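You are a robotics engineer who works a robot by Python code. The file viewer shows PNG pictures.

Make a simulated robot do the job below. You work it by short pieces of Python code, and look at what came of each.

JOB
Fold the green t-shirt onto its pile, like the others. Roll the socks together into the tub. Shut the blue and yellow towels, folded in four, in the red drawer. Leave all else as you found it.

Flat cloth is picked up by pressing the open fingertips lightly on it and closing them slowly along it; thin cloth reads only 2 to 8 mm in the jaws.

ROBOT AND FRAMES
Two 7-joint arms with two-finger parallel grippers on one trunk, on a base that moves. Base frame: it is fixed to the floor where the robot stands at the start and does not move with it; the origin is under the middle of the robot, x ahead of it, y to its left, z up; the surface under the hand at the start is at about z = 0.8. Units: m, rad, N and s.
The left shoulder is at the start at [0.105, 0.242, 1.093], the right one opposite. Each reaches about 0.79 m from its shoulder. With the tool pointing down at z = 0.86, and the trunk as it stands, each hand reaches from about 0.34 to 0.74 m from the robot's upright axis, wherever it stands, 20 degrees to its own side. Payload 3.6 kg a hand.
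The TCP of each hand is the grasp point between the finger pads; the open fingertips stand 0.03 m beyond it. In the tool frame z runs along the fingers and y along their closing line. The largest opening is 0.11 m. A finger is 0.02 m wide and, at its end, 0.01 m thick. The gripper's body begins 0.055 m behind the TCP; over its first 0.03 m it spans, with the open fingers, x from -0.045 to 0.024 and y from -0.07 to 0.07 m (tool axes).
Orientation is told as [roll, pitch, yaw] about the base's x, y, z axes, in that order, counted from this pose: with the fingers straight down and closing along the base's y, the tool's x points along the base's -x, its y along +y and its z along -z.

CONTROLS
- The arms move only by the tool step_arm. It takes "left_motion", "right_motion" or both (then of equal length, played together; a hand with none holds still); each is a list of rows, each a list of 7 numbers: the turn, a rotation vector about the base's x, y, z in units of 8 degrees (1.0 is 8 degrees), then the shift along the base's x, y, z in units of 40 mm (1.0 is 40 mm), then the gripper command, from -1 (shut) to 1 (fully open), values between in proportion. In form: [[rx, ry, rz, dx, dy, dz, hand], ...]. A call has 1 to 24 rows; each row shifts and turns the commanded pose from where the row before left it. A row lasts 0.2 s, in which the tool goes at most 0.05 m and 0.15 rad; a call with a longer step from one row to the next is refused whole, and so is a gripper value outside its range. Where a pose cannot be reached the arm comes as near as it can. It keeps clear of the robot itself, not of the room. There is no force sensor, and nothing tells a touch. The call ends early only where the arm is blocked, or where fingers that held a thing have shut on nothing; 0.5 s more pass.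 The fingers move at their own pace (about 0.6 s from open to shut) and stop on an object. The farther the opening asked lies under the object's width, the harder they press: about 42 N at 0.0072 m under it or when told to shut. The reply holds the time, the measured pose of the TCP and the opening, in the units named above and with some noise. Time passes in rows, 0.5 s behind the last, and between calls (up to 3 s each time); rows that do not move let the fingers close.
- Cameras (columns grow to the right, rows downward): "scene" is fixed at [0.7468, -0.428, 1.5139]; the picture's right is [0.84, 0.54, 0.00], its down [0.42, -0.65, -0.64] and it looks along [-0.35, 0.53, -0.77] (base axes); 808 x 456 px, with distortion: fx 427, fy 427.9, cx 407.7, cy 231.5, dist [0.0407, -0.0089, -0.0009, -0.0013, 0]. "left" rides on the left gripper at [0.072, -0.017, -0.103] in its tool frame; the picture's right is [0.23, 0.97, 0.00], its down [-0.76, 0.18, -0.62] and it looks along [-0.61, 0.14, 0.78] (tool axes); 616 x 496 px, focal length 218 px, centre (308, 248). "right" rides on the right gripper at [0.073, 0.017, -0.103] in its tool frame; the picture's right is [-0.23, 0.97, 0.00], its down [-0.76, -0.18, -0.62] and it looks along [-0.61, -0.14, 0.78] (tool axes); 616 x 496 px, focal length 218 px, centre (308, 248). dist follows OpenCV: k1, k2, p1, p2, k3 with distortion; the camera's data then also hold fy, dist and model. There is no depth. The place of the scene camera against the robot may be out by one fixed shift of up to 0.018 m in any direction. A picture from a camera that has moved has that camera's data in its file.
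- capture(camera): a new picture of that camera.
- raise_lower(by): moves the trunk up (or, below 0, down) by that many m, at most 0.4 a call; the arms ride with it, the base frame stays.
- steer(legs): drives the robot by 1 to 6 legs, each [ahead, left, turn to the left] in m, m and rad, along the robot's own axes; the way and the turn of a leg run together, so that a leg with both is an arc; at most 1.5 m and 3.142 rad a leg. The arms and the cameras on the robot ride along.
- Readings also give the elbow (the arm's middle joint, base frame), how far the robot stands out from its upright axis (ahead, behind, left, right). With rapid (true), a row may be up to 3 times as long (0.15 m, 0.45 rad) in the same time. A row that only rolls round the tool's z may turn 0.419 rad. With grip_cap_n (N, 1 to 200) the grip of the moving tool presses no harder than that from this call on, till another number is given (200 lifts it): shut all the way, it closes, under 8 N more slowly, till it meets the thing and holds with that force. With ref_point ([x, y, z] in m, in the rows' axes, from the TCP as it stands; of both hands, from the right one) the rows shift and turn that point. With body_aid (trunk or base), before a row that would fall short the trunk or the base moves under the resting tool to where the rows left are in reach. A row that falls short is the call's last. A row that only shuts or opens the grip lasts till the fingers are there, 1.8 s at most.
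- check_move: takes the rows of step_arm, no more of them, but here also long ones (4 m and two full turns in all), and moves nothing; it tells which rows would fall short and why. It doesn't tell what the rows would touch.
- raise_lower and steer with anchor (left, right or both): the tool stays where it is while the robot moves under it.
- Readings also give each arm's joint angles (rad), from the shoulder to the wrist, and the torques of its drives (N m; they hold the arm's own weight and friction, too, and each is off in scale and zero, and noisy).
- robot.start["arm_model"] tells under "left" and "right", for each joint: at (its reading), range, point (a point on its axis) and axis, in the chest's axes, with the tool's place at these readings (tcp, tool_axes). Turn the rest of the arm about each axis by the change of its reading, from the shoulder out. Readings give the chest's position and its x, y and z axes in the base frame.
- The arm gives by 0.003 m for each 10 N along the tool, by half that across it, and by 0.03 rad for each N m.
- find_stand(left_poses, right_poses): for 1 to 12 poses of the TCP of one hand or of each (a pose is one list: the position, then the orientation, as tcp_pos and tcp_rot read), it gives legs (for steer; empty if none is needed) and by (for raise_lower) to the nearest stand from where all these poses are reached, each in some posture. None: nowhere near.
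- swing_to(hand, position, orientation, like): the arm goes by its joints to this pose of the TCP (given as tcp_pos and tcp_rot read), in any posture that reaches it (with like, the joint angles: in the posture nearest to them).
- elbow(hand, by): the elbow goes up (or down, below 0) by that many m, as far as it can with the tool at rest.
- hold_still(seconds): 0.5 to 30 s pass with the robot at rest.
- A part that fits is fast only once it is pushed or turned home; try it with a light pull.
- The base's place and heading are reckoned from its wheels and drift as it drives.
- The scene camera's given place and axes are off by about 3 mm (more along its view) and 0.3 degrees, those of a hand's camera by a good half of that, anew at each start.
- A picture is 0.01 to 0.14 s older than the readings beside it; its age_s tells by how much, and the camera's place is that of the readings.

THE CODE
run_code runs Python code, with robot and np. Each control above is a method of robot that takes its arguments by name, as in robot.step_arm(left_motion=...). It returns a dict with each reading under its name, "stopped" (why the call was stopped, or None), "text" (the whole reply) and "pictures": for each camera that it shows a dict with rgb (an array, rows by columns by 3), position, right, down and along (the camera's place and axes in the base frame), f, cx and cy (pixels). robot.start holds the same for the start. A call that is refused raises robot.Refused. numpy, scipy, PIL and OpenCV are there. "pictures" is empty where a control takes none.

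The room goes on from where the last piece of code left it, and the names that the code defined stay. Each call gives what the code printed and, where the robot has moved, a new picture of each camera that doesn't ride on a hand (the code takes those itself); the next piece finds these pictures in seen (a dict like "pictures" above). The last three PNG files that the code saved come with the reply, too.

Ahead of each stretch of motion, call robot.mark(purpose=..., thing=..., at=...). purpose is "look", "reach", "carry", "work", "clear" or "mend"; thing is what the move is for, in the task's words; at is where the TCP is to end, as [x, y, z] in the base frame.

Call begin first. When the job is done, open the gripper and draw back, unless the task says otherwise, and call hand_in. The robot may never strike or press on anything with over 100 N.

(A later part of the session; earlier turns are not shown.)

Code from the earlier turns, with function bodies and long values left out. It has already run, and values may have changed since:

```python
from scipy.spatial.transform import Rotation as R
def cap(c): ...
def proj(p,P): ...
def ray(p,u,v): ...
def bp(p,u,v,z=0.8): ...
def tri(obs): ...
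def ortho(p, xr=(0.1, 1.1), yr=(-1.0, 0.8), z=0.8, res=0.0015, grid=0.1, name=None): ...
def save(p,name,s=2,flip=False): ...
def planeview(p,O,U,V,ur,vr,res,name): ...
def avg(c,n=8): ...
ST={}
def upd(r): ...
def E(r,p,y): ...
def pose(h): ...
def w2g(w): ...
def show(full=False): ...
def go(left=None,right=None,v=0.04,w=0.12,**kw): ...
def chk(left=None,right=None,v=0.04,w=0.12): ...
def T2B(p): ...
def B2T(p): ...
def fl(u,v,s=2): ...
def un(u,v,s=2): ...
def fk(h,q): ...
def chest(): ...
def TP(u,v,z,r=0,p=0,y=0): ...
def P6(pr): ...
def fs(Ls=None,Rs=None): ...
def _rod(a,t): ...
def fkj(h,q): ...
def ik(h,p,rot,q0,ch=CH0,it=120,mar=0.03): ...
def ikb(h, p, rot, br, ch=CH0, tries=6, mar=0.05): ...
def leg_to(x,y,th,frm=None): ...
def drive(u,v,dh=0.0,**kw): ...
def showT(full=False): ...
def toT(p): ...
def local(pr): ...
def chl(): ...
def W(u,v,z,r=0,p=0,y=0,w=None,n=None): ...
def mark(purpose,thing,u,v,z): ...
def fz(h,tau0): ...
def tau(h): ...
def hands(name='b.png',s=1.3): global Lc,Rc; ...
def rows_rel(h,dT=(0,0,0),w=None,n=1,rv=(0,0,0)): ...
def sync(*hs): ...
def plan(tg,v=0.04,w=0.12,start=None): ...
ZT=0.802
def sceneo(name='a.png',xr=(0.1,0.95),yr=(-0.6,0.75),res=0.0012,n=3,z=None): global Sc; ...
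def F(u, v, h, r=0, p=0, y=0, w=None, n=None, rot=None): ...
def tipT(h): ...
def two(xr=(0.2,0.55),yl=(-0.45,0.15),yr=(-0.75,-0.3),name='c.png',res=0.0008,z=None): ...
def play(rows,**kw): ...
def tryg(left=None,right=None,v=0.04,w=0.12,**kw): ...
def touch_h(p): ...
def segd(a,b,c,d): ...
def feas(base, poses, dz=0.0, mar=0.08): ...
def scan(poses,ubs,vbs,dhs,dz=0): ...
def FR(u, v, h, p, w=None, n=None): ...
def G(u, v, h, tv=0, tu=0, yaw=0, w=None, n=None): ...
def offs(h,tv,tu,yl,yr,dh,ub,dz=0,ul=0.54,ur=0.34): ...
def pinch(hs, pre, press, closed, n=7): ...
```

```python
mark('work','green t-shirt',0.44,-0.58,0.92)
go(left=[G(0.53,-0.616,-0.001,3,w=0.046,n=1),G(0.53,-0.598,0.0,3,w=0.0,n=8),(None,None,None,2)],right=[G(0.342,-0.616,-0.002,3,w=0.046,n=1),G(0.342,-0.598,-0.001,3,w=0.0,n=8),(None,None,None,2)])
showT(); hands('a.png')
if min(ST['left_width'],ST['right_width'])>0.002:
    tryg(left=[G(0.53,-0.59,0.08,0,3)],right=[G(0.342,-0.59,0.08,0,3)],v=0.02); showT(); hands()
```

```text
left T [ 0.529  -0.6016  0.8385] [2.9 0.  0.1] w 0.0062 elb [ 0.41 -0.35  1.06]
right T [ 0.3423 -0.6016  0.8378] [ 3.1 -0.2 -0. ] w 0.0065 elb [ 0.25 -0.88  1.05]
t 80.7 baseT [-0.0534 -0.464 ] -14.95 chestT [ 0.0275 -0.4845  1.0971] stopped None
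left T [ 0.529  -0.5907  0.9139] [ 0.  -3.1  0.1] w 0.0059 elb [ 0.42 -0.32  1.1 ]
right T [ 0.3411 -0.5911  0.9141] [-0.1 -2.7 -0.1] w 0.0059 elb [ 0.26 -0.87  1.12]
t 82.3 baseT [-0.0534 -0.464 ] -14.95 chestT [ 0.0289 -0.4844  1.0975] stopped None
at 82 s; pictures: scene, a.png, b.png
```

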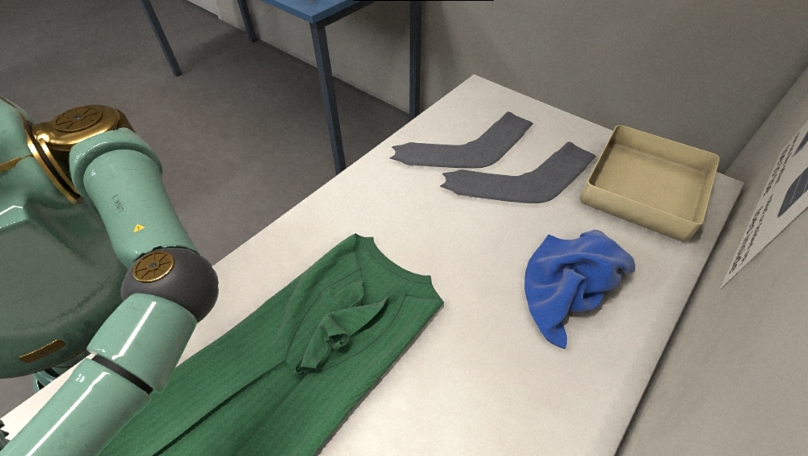

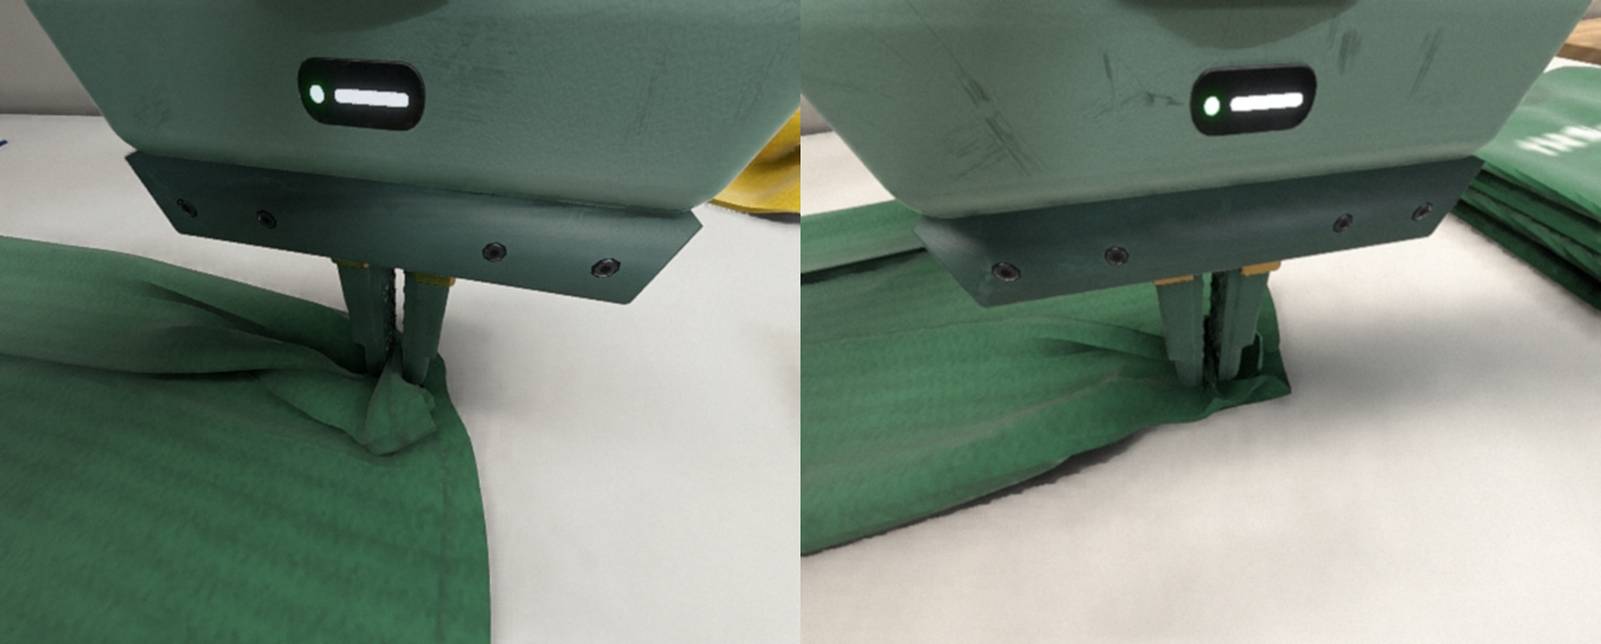

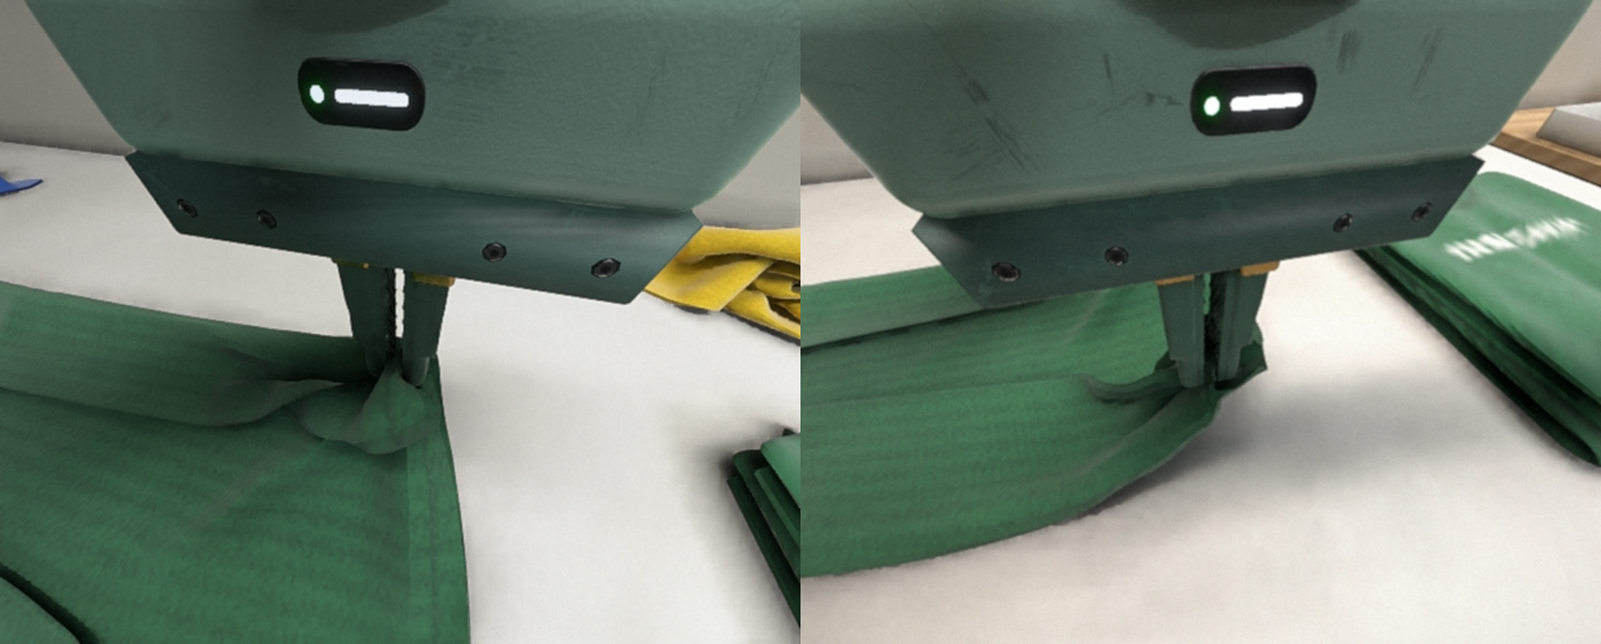

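```python
mark('work','green t-shirt',0.44,-0.55,1.11)
tryg(left=[G(0.532,-0.555,0.275,0,13)],right=[G(0.340,-0.555,0.275,0,13)],v=0.028); showT(); hands(); sceneo(yr=(-0.6,0.3));
```

```text
left T [ 0.5242 -0.5563  1.1085] [  0.1 -13.1   0. ] w 0.0059 elb [ 0.39 -0.29  1.22]
right T [ 0.333  -0.5557  1.108 ] [ -0.  -13.   -0.1] w 0.0056 elb [ 0.22 -0.84  1.26]
t 85.2 baseT [-0.0534 -0.464 ] -14.95 chestT [ 0.0284 -0.4838  1.0983] stopped None
at 86 s; pictures: scene, b.png, a.png
```

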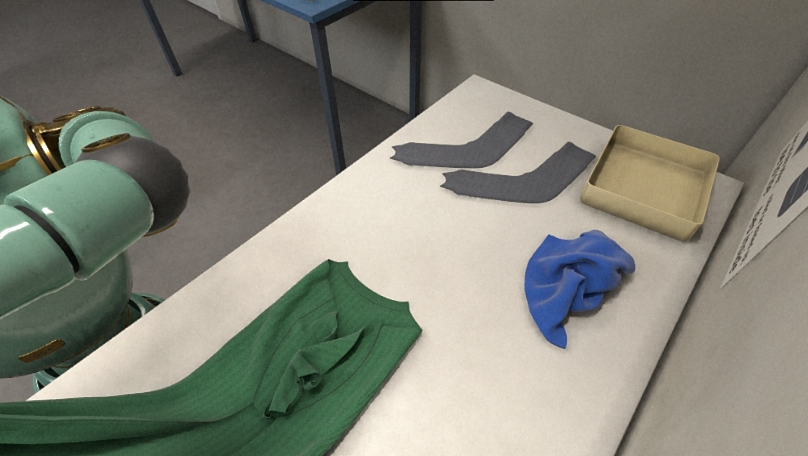

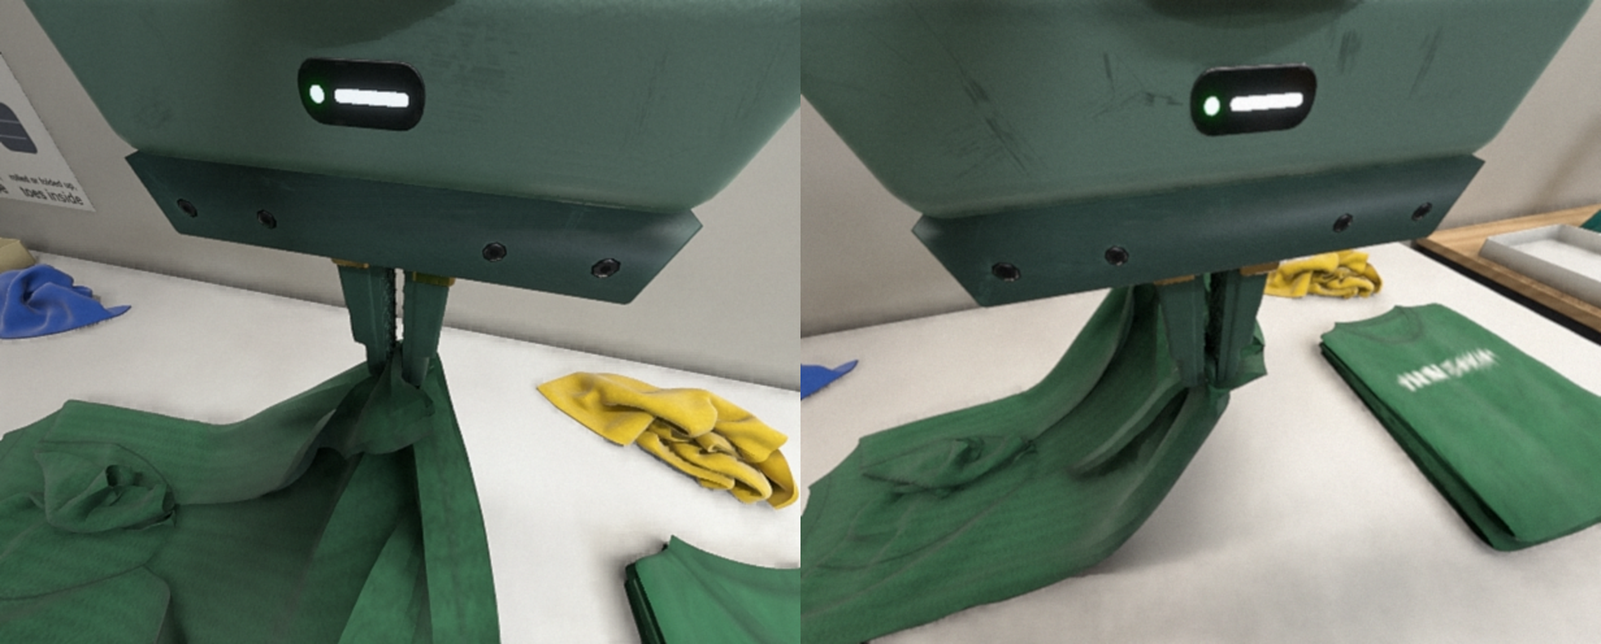

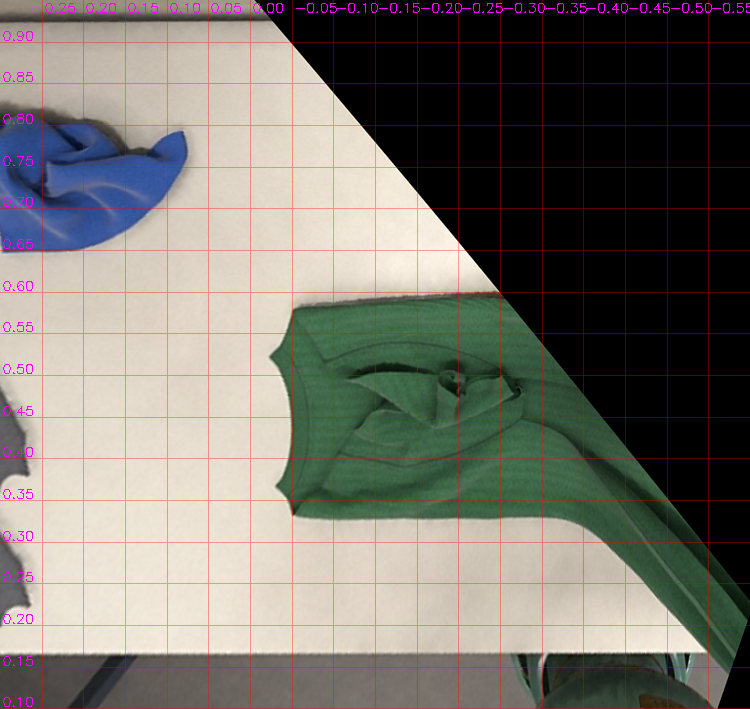

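```python
mark('work','green t-shirt',0.45,-0.36,1.09)
ok=tryg(left=[G(0.54,-0.45,0.275,0,16),G(0.546,-0.365,0.262,0,17)],right=[G(0.348,-0.45,0.275,0,16),G(0.354,-0.365,0.262,0,17)],v=0.028); showT()
if ok:
    drive(-0.055,-0.165,-15,anchor='both'); sync(); showT(True)
hands(); sceneo(yr=(-0.6,0.3));
```

```text
left T [ 0.5361 -0.3662  1.0943] [  0.1 -16.8  -0.3] w 0.0059 elb [ 0.37 -0.11  1.19]
right T [ 0.3453 -0.3658  1.0943] [ -0.2 -16.7  -0.1] w 0.0056 elb [ 0.24 -0.65  1.26]
t 88.0 baseT [-0.0534 -0.464 ] -14.95 chestT [ 0.0286 -0.4847  1.0975] stopped None
left T [ 0.5342 -0.3677  1.0941] [ -0.2 -17.   -0.4] w 0.0059 elb [ 0.36 -0.12  1.2 ]
   q [2.171, -0.19, -1.529, 0.724, 2.265, -2.1, 1.878] tau [14.89, 3.6, 4.38, -0.7, -0.42, 0.04, -0.16]
right T [ 0.3435 -0.3668  1.0943] [ -0.1 -16.7  -0.3] w 0.0056 elb [ 0.18 -0.63  1.22]
   q [2.286, 0.578, -1.454, 2.047, 2.473, -1.979, 1.895] tau [12.27, 0.41, 6.45, -3.44, -0.05, -0.06, -0.01]
t 94.7 baseT [-0.0554 -0.1574] -15.24 chestT [ 0.0259 -0.185   1.0974] stopped None
at 95 s; pictures: scene, b.png, a.png
```

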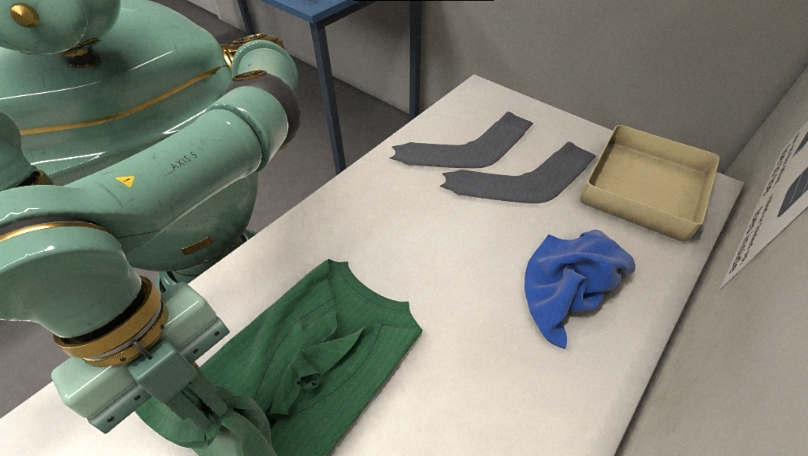

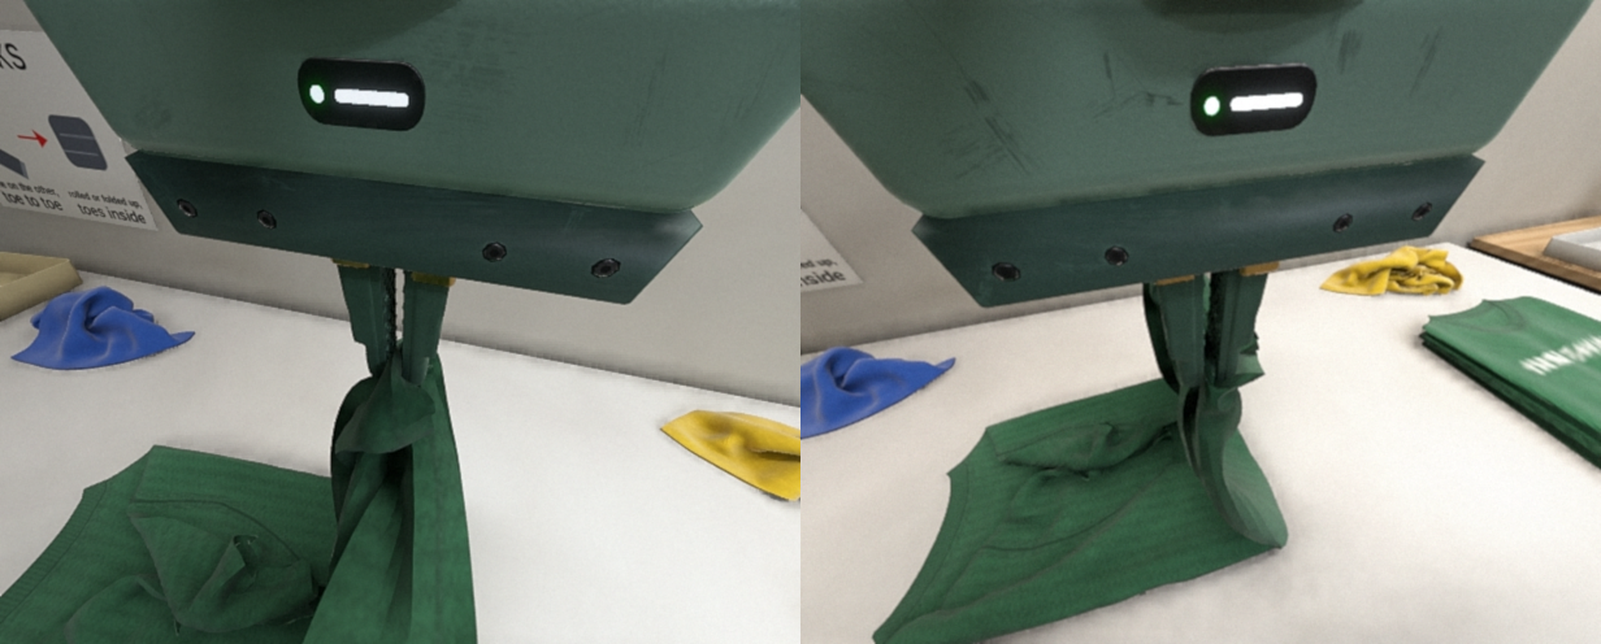

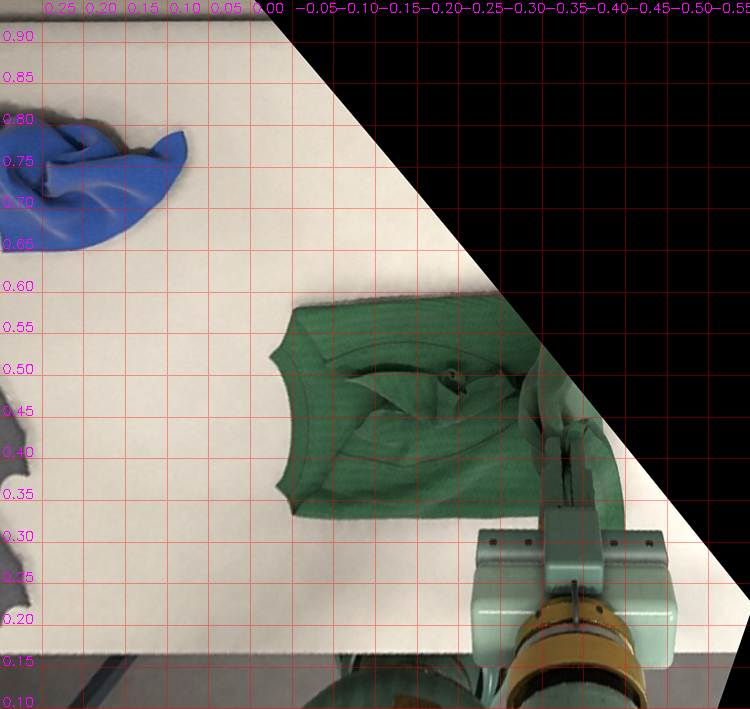

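```python
print('corner now',bp(Rc,*fl(1286-800,546,1.3),z=ZT+0.005),'collar',bp(Rc,*fl(950-800,474,1.3),z=ZT),bp(Rc,*fl(873-800,637,1.3),z=ZT))
mark('work','green t-shirt',0.45,-0.2,0.93)
tryg(left=[G(0.549,-0.20,0.10,-10,8)],right=[G(0.356,-0.20,0.10,-10,8)],v=0.025); showT()
hands(); sceneo(yr=(-0.6,0.3)); two(xr=(0.25,0.65),yl=(-0.45,0.05),yr=(-0.45,0.05))
```

```text
corner now [ 0.3312 -0.4384  0.807 ] collar [ 0.5159 -0.0388  0.802 ] [ 0.3617 -0.0418  0.802 ]
left T [ 0.5444 -0.1949  0.9333] [-9.8 -7.9  1.5] w 0.0059 elb [0.41 0.11 1.1 ]
right T [ 0.3519 -0.1953  0.9334] [-9.8 -7.8  1. ] w 0.0056 elb [ 0.28 -0.45  1.17]
t 97.6 baseT [-0.0554 -0.1575] -15.36 chestT [ 0.0262 -0.1854  1.0964] stopped None
at 98 s; pictures: scene, b.png, a.png, c.png
```

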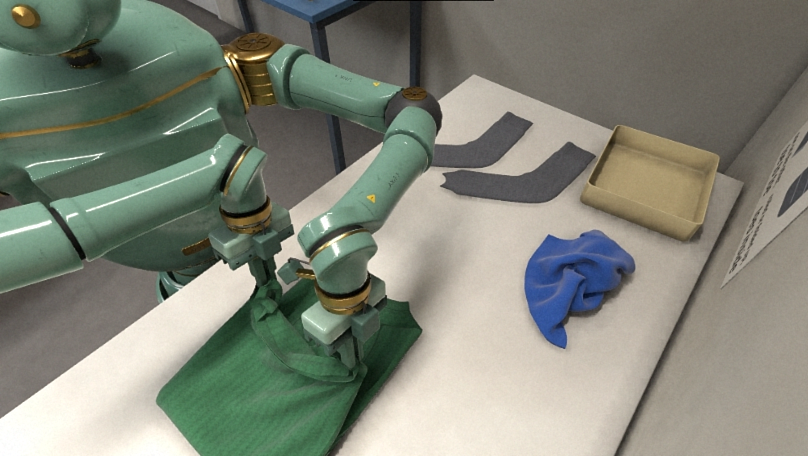

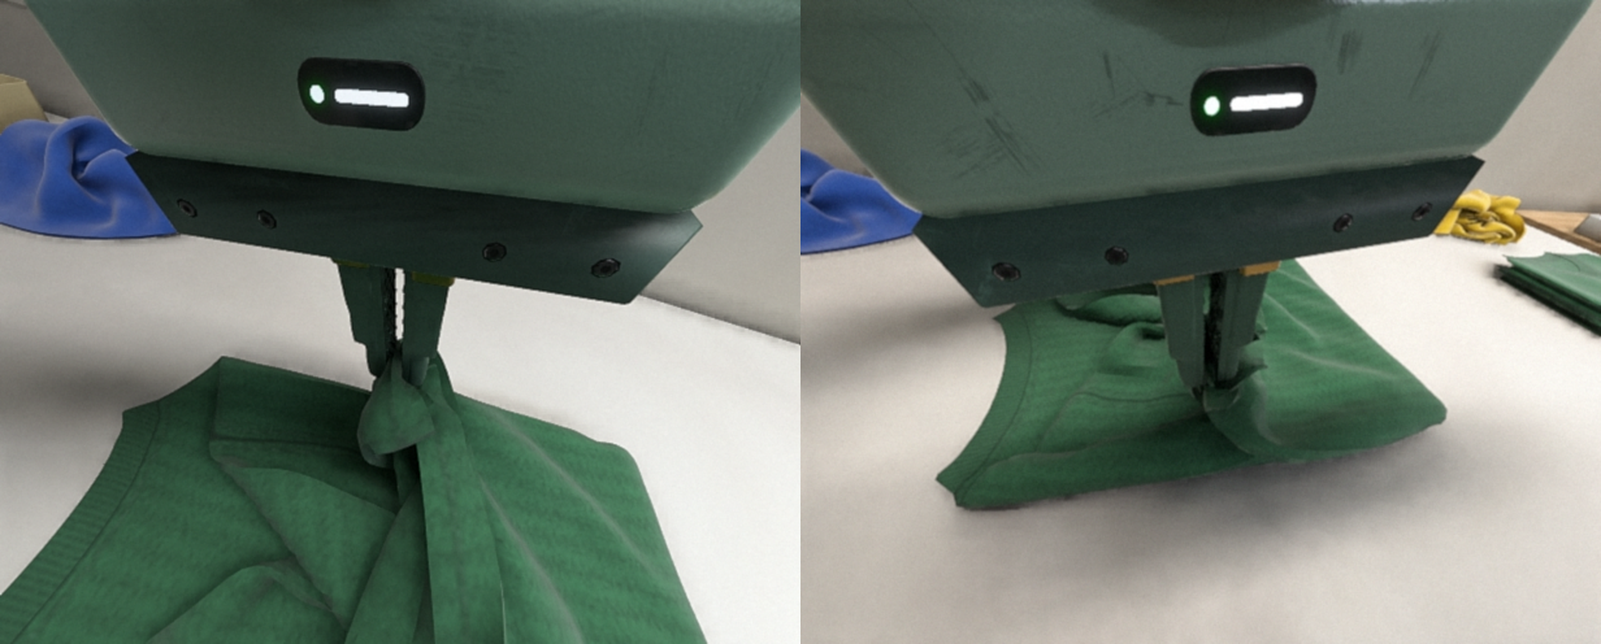

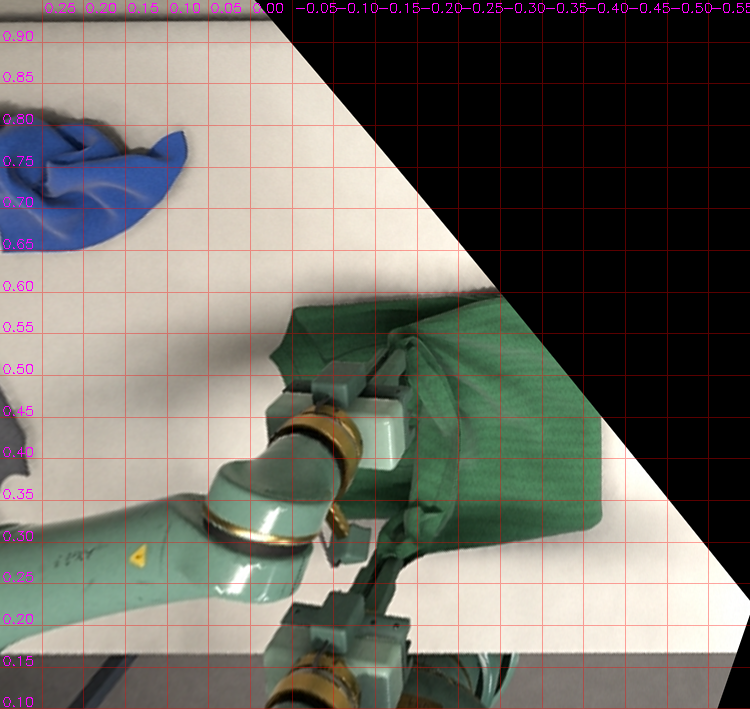

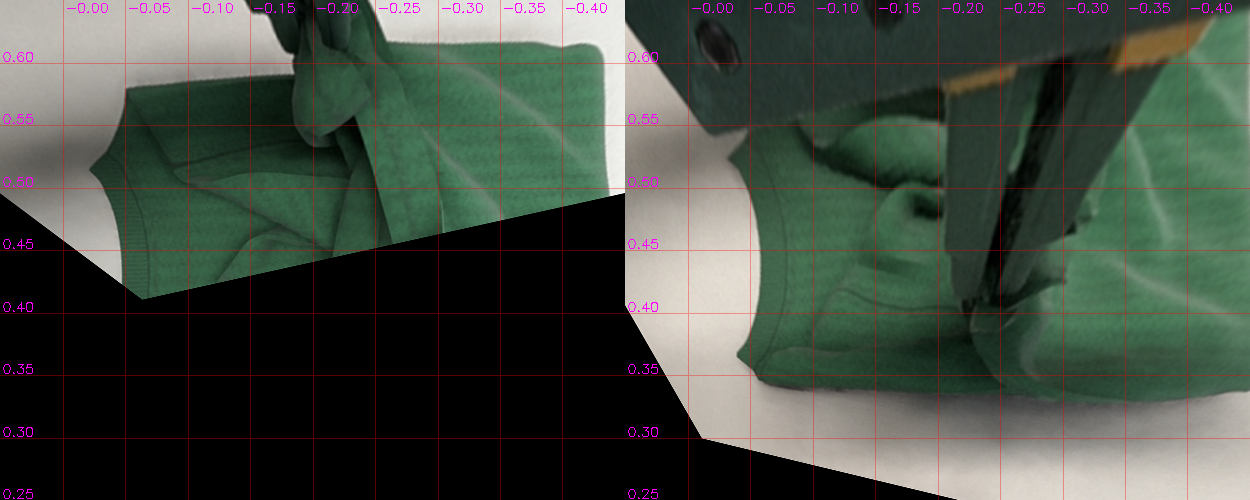

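```python
mark('work','green t-shirt',0.45,-0.12,0.92)
tryg(left=[G(0.553,-0.185,0.165,-8,12),G(0.555,-0.125,0.10,-8,8)],right=[G(0.36,-0.185,0.165,-8,12),G(0.36,-0.125,0.10,-8,8)],v=0.025); showT()
hands(); sceneo(yr=(-0.6,0.3)); two(xr=(0.25,0.65),yl=(-0.45,0.05),yr=(-0.45,0.05))
```

```text
left T [ 0.5499 -0.1209  0.9329] [-7.9 -8.   1.1] w 0.0059 elb [0.4  0.16 1.1 ]
right T [ 0.3559 -0.1205  0.933 ] [-8.2 -7.9  1. ] w 0.0056 elb [ 0.28 -0.38  1.16]
t 99.9 baseT [-0.0554 -0.1575] -15.36 chestT [ 0.0258 -0.1853  1.0982] stopped None
at 104 s; pictures: scene, b.png, a.png, c.png
```

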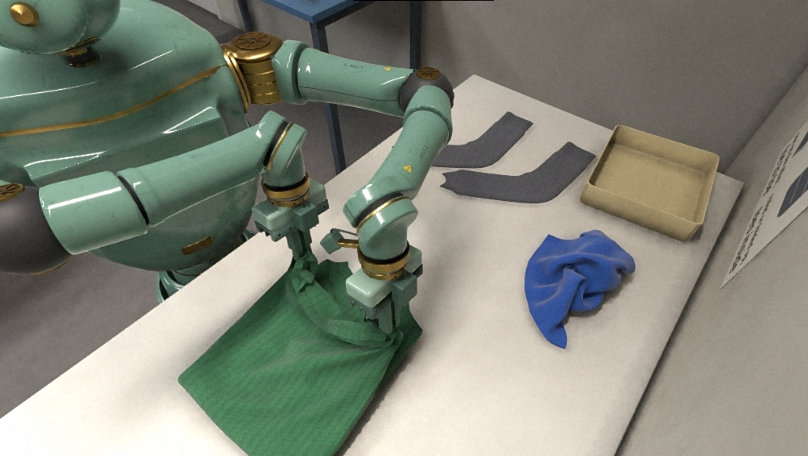

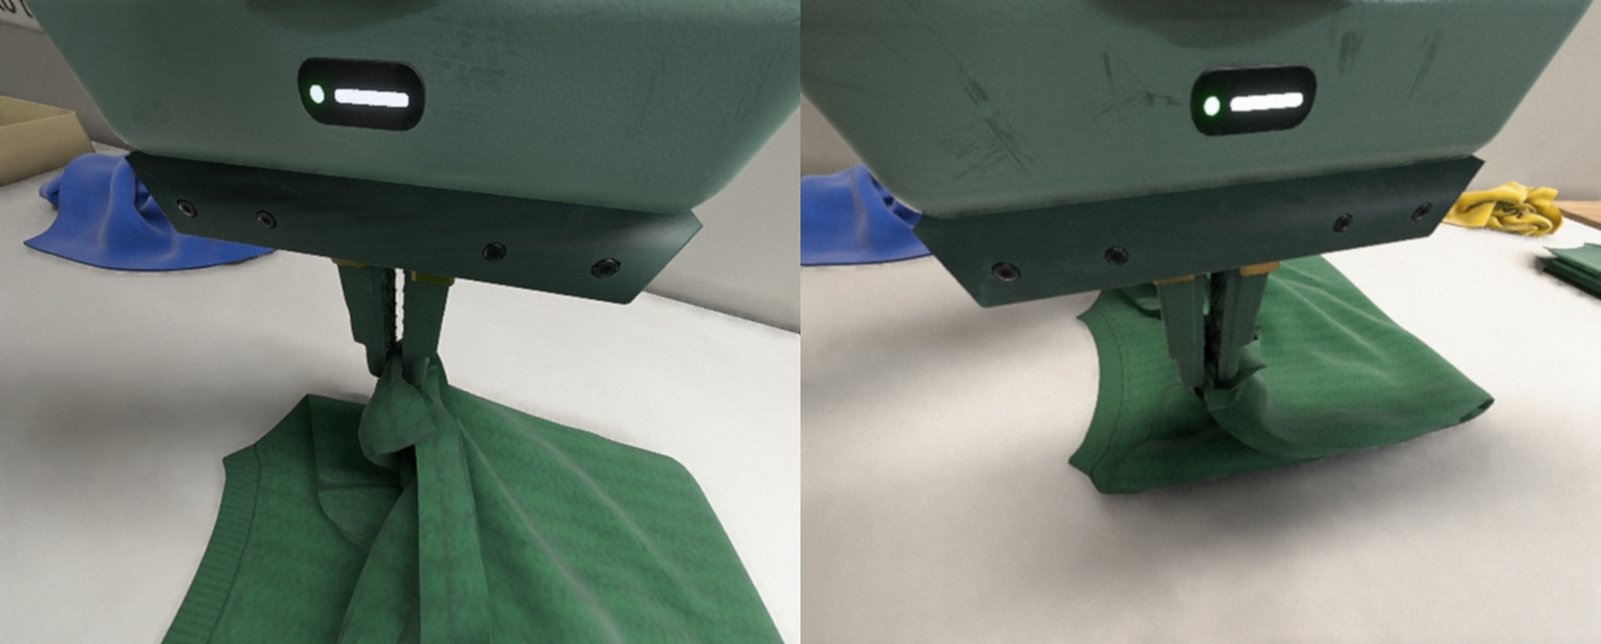

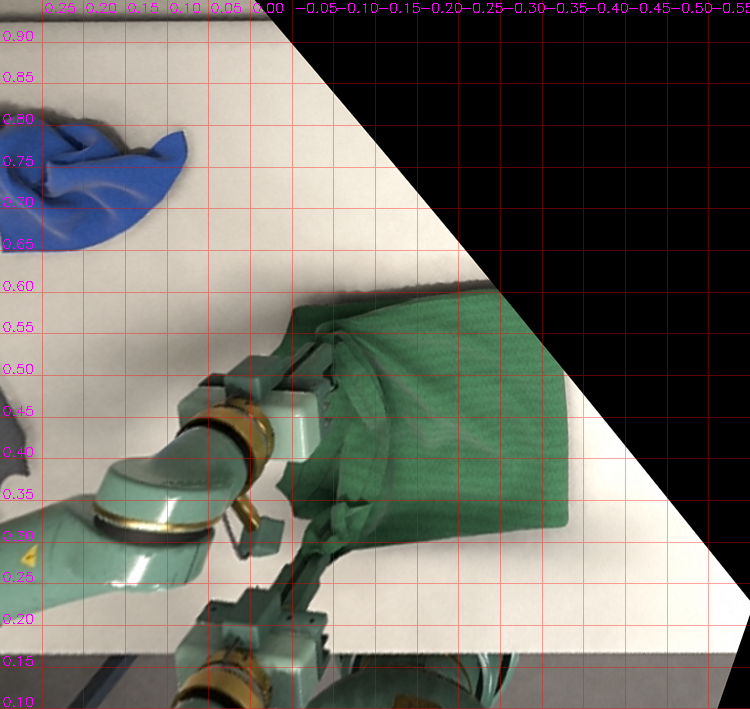

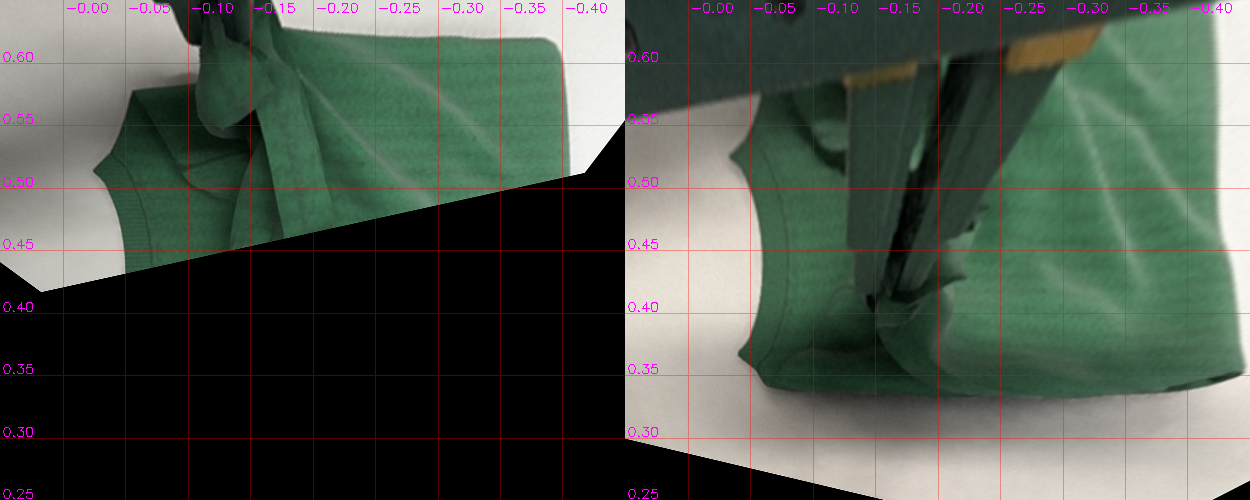

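```python
mark('work','green t-shirt',0.45,-0.085,0.865)
ok=tryg(left=[G(0.558,-0.085,0.032,-8,5)],right=[G(0.357,-0.085,0.032,-5,5)],v=0.02); showT()
hands(); sceneo(yr=(-0.6,0.3)); two(xr=(0.25,0.65),yl=(-0.45,0.05),yr=(-0.45,0.05))
```

```text
left T [ 0.5548 -0.0808  0.8652] [-7.8 -5.3  0.9] w 0.0047 elb [0.38 0.19 1.06]
right T [ 0.3542 -0.0821  0.866 ] [-5.1 -5.3  0.6] w 0.0059 elb [ 0.28 -0.35  1.08]
t 107.2 baseT [-0.0554 -0.1575] -15.24 chestT [ 0.0258 -0.1852  1.0978] stopped None
at 107 s; pictures: scene, b.png, a.png, c.png
```

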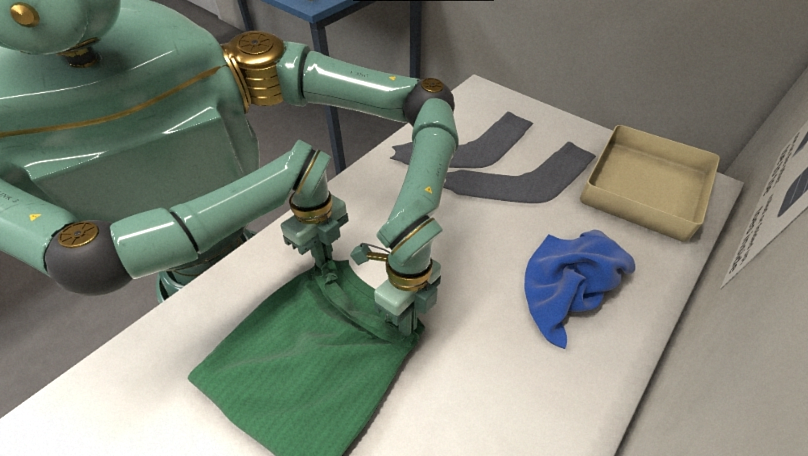

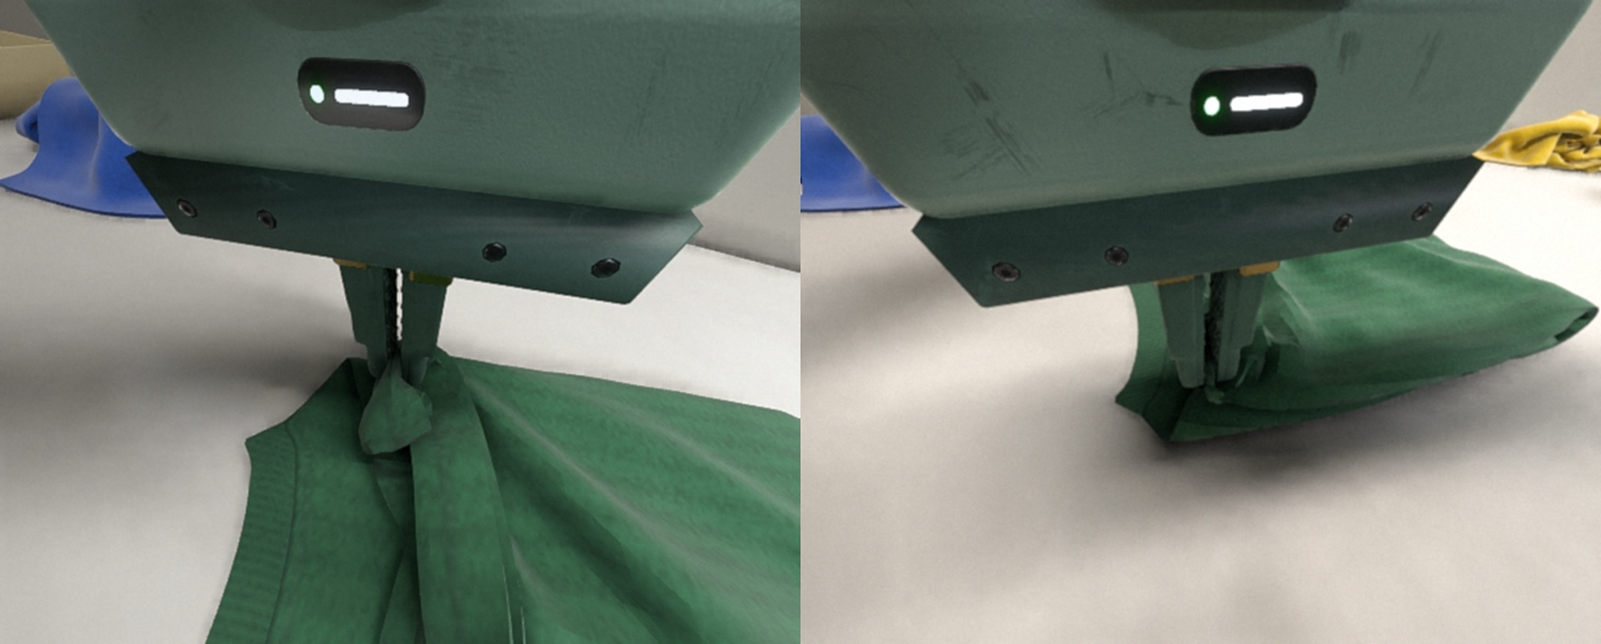

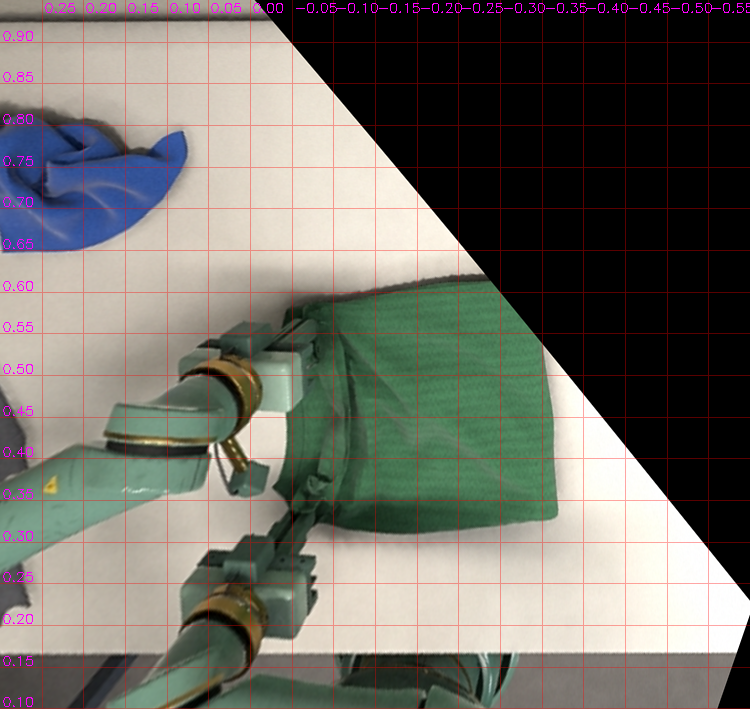

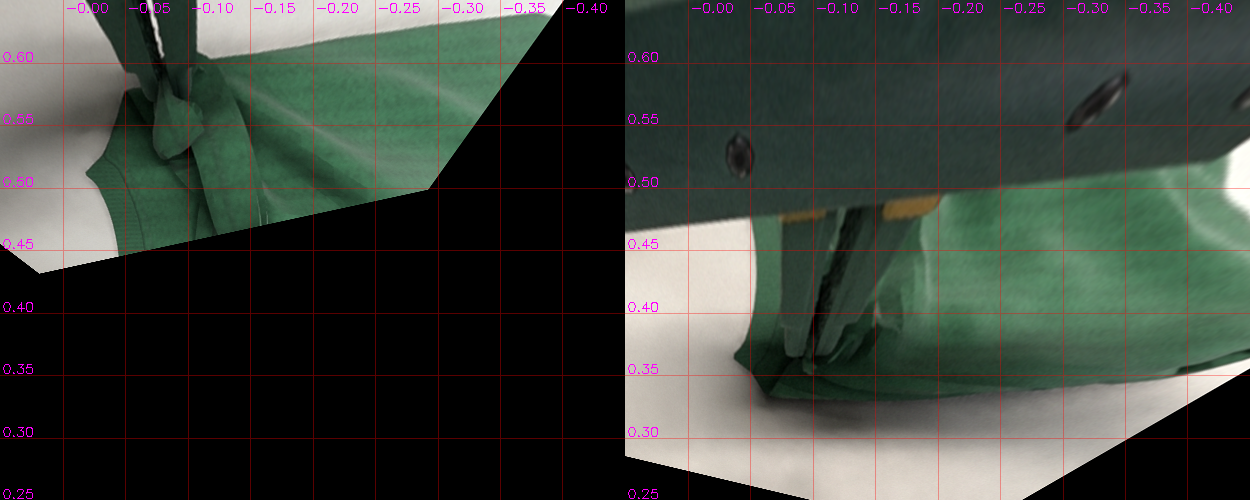

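```python
mark('clear','green t-shirt',0.46,-0.25,0.98)
go(left=[G(0.558,-0.083,0.034,-8,5,w=0.04,n=3)],right=[G(0.357,-0.083,0.034,-5,5,w=0.04,n=3)])
tryg(left=[G(0.558,-0.08,0.085,-4,5),G(0.57,-0.27,0.15,5,5,w=0.05)],right=[G(0.357,-0.08,0.085,-3,5),G(0.365,-0.29,0.15,5,5,w=0.05)]); showT()
hands(); sceneo(yr=(-0.6,0.3)); two(xr=(0.25,0.7),yl=(-0.5,0.05),yr=(-0.5,0.05),z=ZT+0.015)
```

```text
left T [ 0.5667 -0.2732  0.9829] [ 4.9 -5.  -0.5] w 0.0496 elb [ 0.4  -0.04  1.14]
right T [ 0.3625 -0.2933  0.9844] [ 5.  -5.2 -0.4] w 0.0499 elb [ 0.25 -0.58  1.1 ]
t 116.3 baseT [-0.0554 -0.1575] -15.36 chestT [ 0.026  -0.1856  1.0969] stopped None
at 116 s; pictures: scene, b.png, a.png, c.png
```

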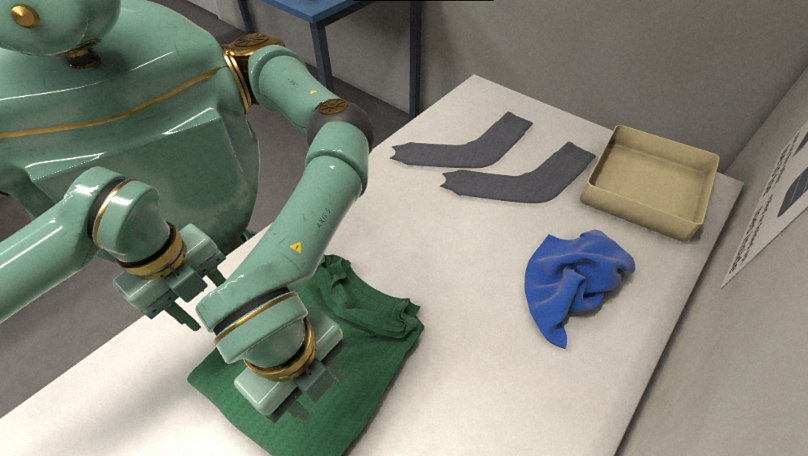

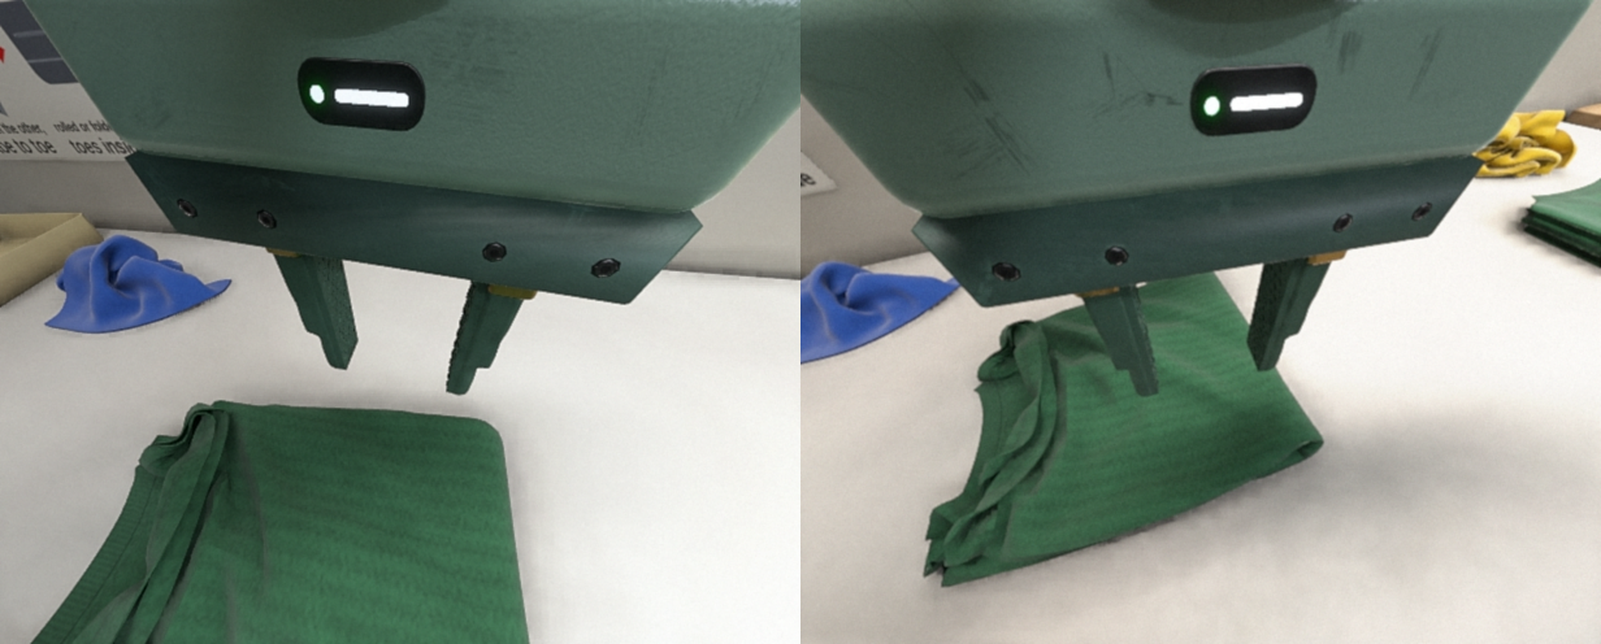

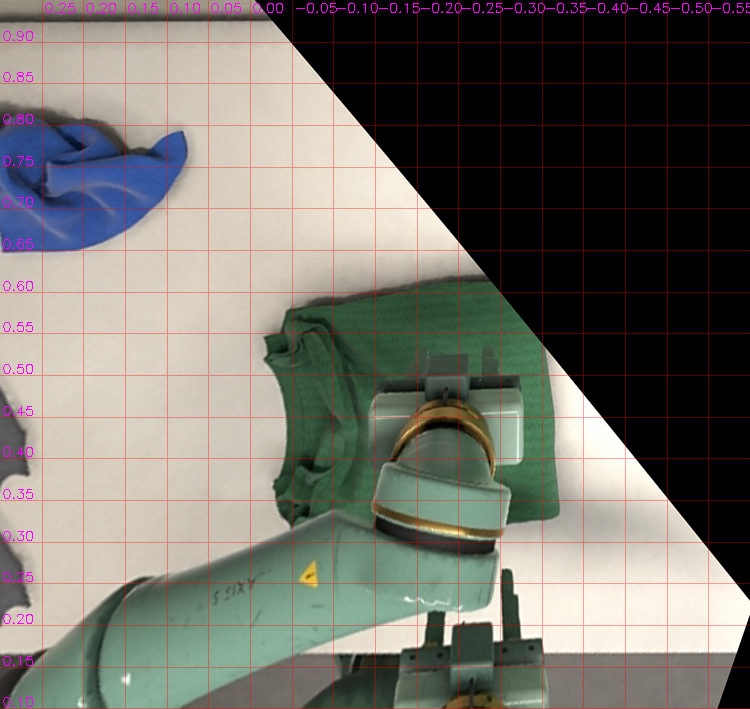

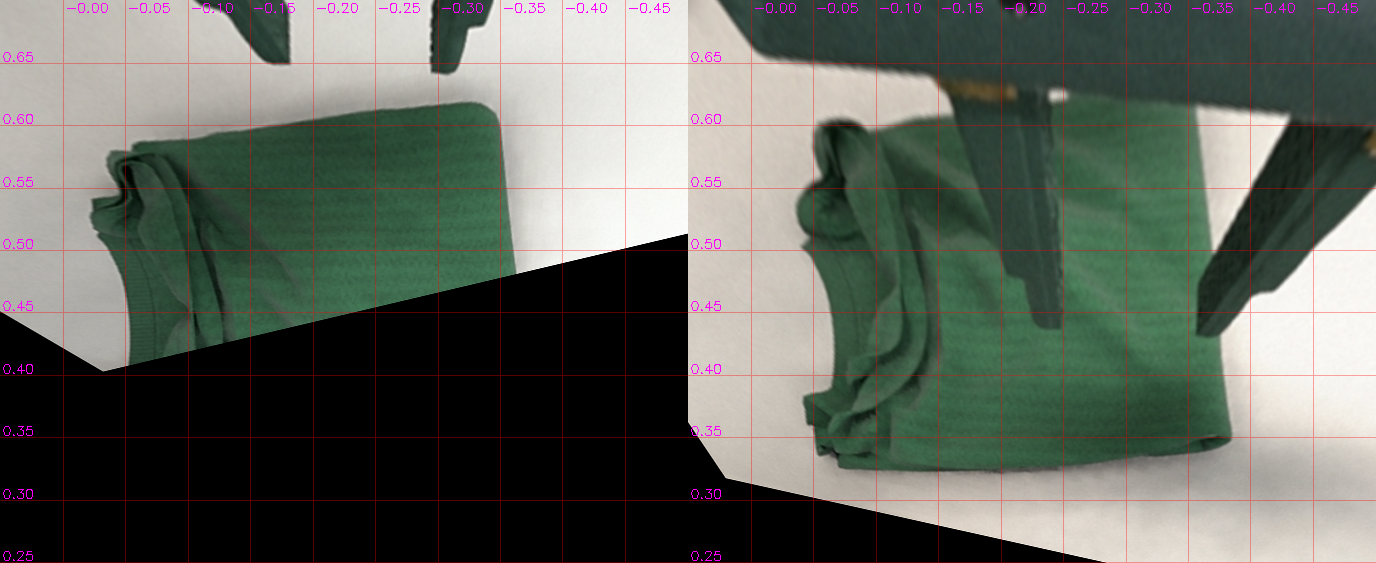

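```python
def H(u,v,h,az,tilt,side,w=None,n=None,lean=0):
    # fingers lean by tilt toward azimuth az (deg from +u); the jaws close in that vertical plane; side=+1: camera on the left of az, -1: on its right
    rot=R.from_euler('z',az,degrees=True)*R.from_euler('y',-tilt,degrees=True)*R.from_euler('x',lean,degrees=True)*R.from_euler('z',-90*side,degrees=True)
    return F(u,v,h,w=w,n=n,rot=rot)
# at pick-up az=95: camera toward -u is the left of az (side=+1) ; camera toward +u is side=-1
for sl in(1,-1):
    print('left side',sl)
    scan({'left':H(0.583,-0.335,0.025,95,45,sl),'right':H(0.375,-0.36,0.025,95,45,1)},[-0.045],np.arange(-0.7,-0.1,0.05),[0,-10,-20,-30])
# laying: the tool has turned by +90 about the vertical, and leans to az=4: sides swap
for sl in(-1,1):
  print('lay left side',sl)
  for (u,h,t) in[(0.62,0.39,60),(0.62,0.39,40),(0.45,0.23,60),(0.28,0.05,55),(0.28,0.05,40)]:
    print(u,h,t)
    for dz in(0,0.15):
        s=''
        for ub in np.arange(-0.40,-0.04,0.04):
            ok,cl,o=feas((ub,-0.98,4),{'left':H(u,-0.855,h,4,t,sl),'right':H(u+0.015,-1.065,h,4,t,-1)},dz,mar=0.05); s+=(f'{cl*100:3.0f}' if ok else '  '+o[0].upper())
        print('  dz',dz,s)
print(np.arange(-0.40,-0.04,0.04))
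```

```text
left side 1
dh    0 ub -0.04   R 14 15 15 14  L  L  L  L  L  L  L
dh  -10 ub -0.04   R  R 17 17 17 17 16  L  L  L  L  L
dh  -20 ub -0.04   R  R  R  R 19 19 19 18  L  L  L  L
dh  -30 ub -0.04   R  R  R  R  R 20 20 20 19 18  L  L
vb               -70-65-60-55-50-45-40-35-30-25-20-15
left side -1
dh    0 ub -0.04   R 12 13 13 13  L  L  L  L  L  L  L
dh  -10 ub -0.04   R  R 16 16 17 17 15  L  L  L  L  L
dh  -20 ub -0.04   R  R  R  R 18 19 19 18  L  L  L  L
dh  -30 ub -0.04   R  R  R  R  R 20 20 20 19 18  L  L
vb               -70-65-60-55-50-45-40-35-30-25-20-15
lay left side -1
0.62 0.39 60
  dz 0   L  L  L  L  L 21 21 21 21
  dz 0.15   L  L  L  L  L 21 21 21 21
0.62 0.39 40
  dz 0   L  L  L  L  L  L  L 21 21
  dz 0.15   L  L  L  L  L  L  L 21 21
0.45 0.23 60
  dz 0  21 21 21 21 21  L  L  L  L
  dz 0.15   L 21 21 21 21 21 21 21 21
0.28 0.05 55
  dz 0   L  L  L  L  L  L  L  L  L
  dz 0.15  21 21 21 21 21 21 21 21 21
0.28 0.05 40
  dz 0   L  L  L  L  L  L  L  L  L
  dz 0.15  21 21 21 21 21 21 21 21 21
lay left side 1
0.62 0.39 60
  dz 0   L  L  L  L  L 21 21 21 21
  dz 0.15   L  L  L  L  L 21 21 21 21
0.62 0.39 40
  dz 0   L  L  L  L  L  L  L 21 21
  dz 0.15   L  L  L  L  L  L  L 21 21
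0.45 0.23 60
  dz 0  21 21 21 21 21 21 21 21 21
  dz 0.15   L 21 21 21 21 21 21 21 21
0.28 0.05 55
  dz 0  21 21 21 21 21 21  L  L  L
  dz 0.15  21 21 21 21 21 21 21 21 21
0.28 0.05 40
  dz 0  21 21 21 21 21 21  R  L  L
  dz 0.15  21 21 21 21 21 21 21 21 21
[-0.4  -0.36 -0.32 -0.28 -0.24 -0.2  -0.16 -0.12 -0.08]
at 116 s; pictures: none, as the robot has not moved
```

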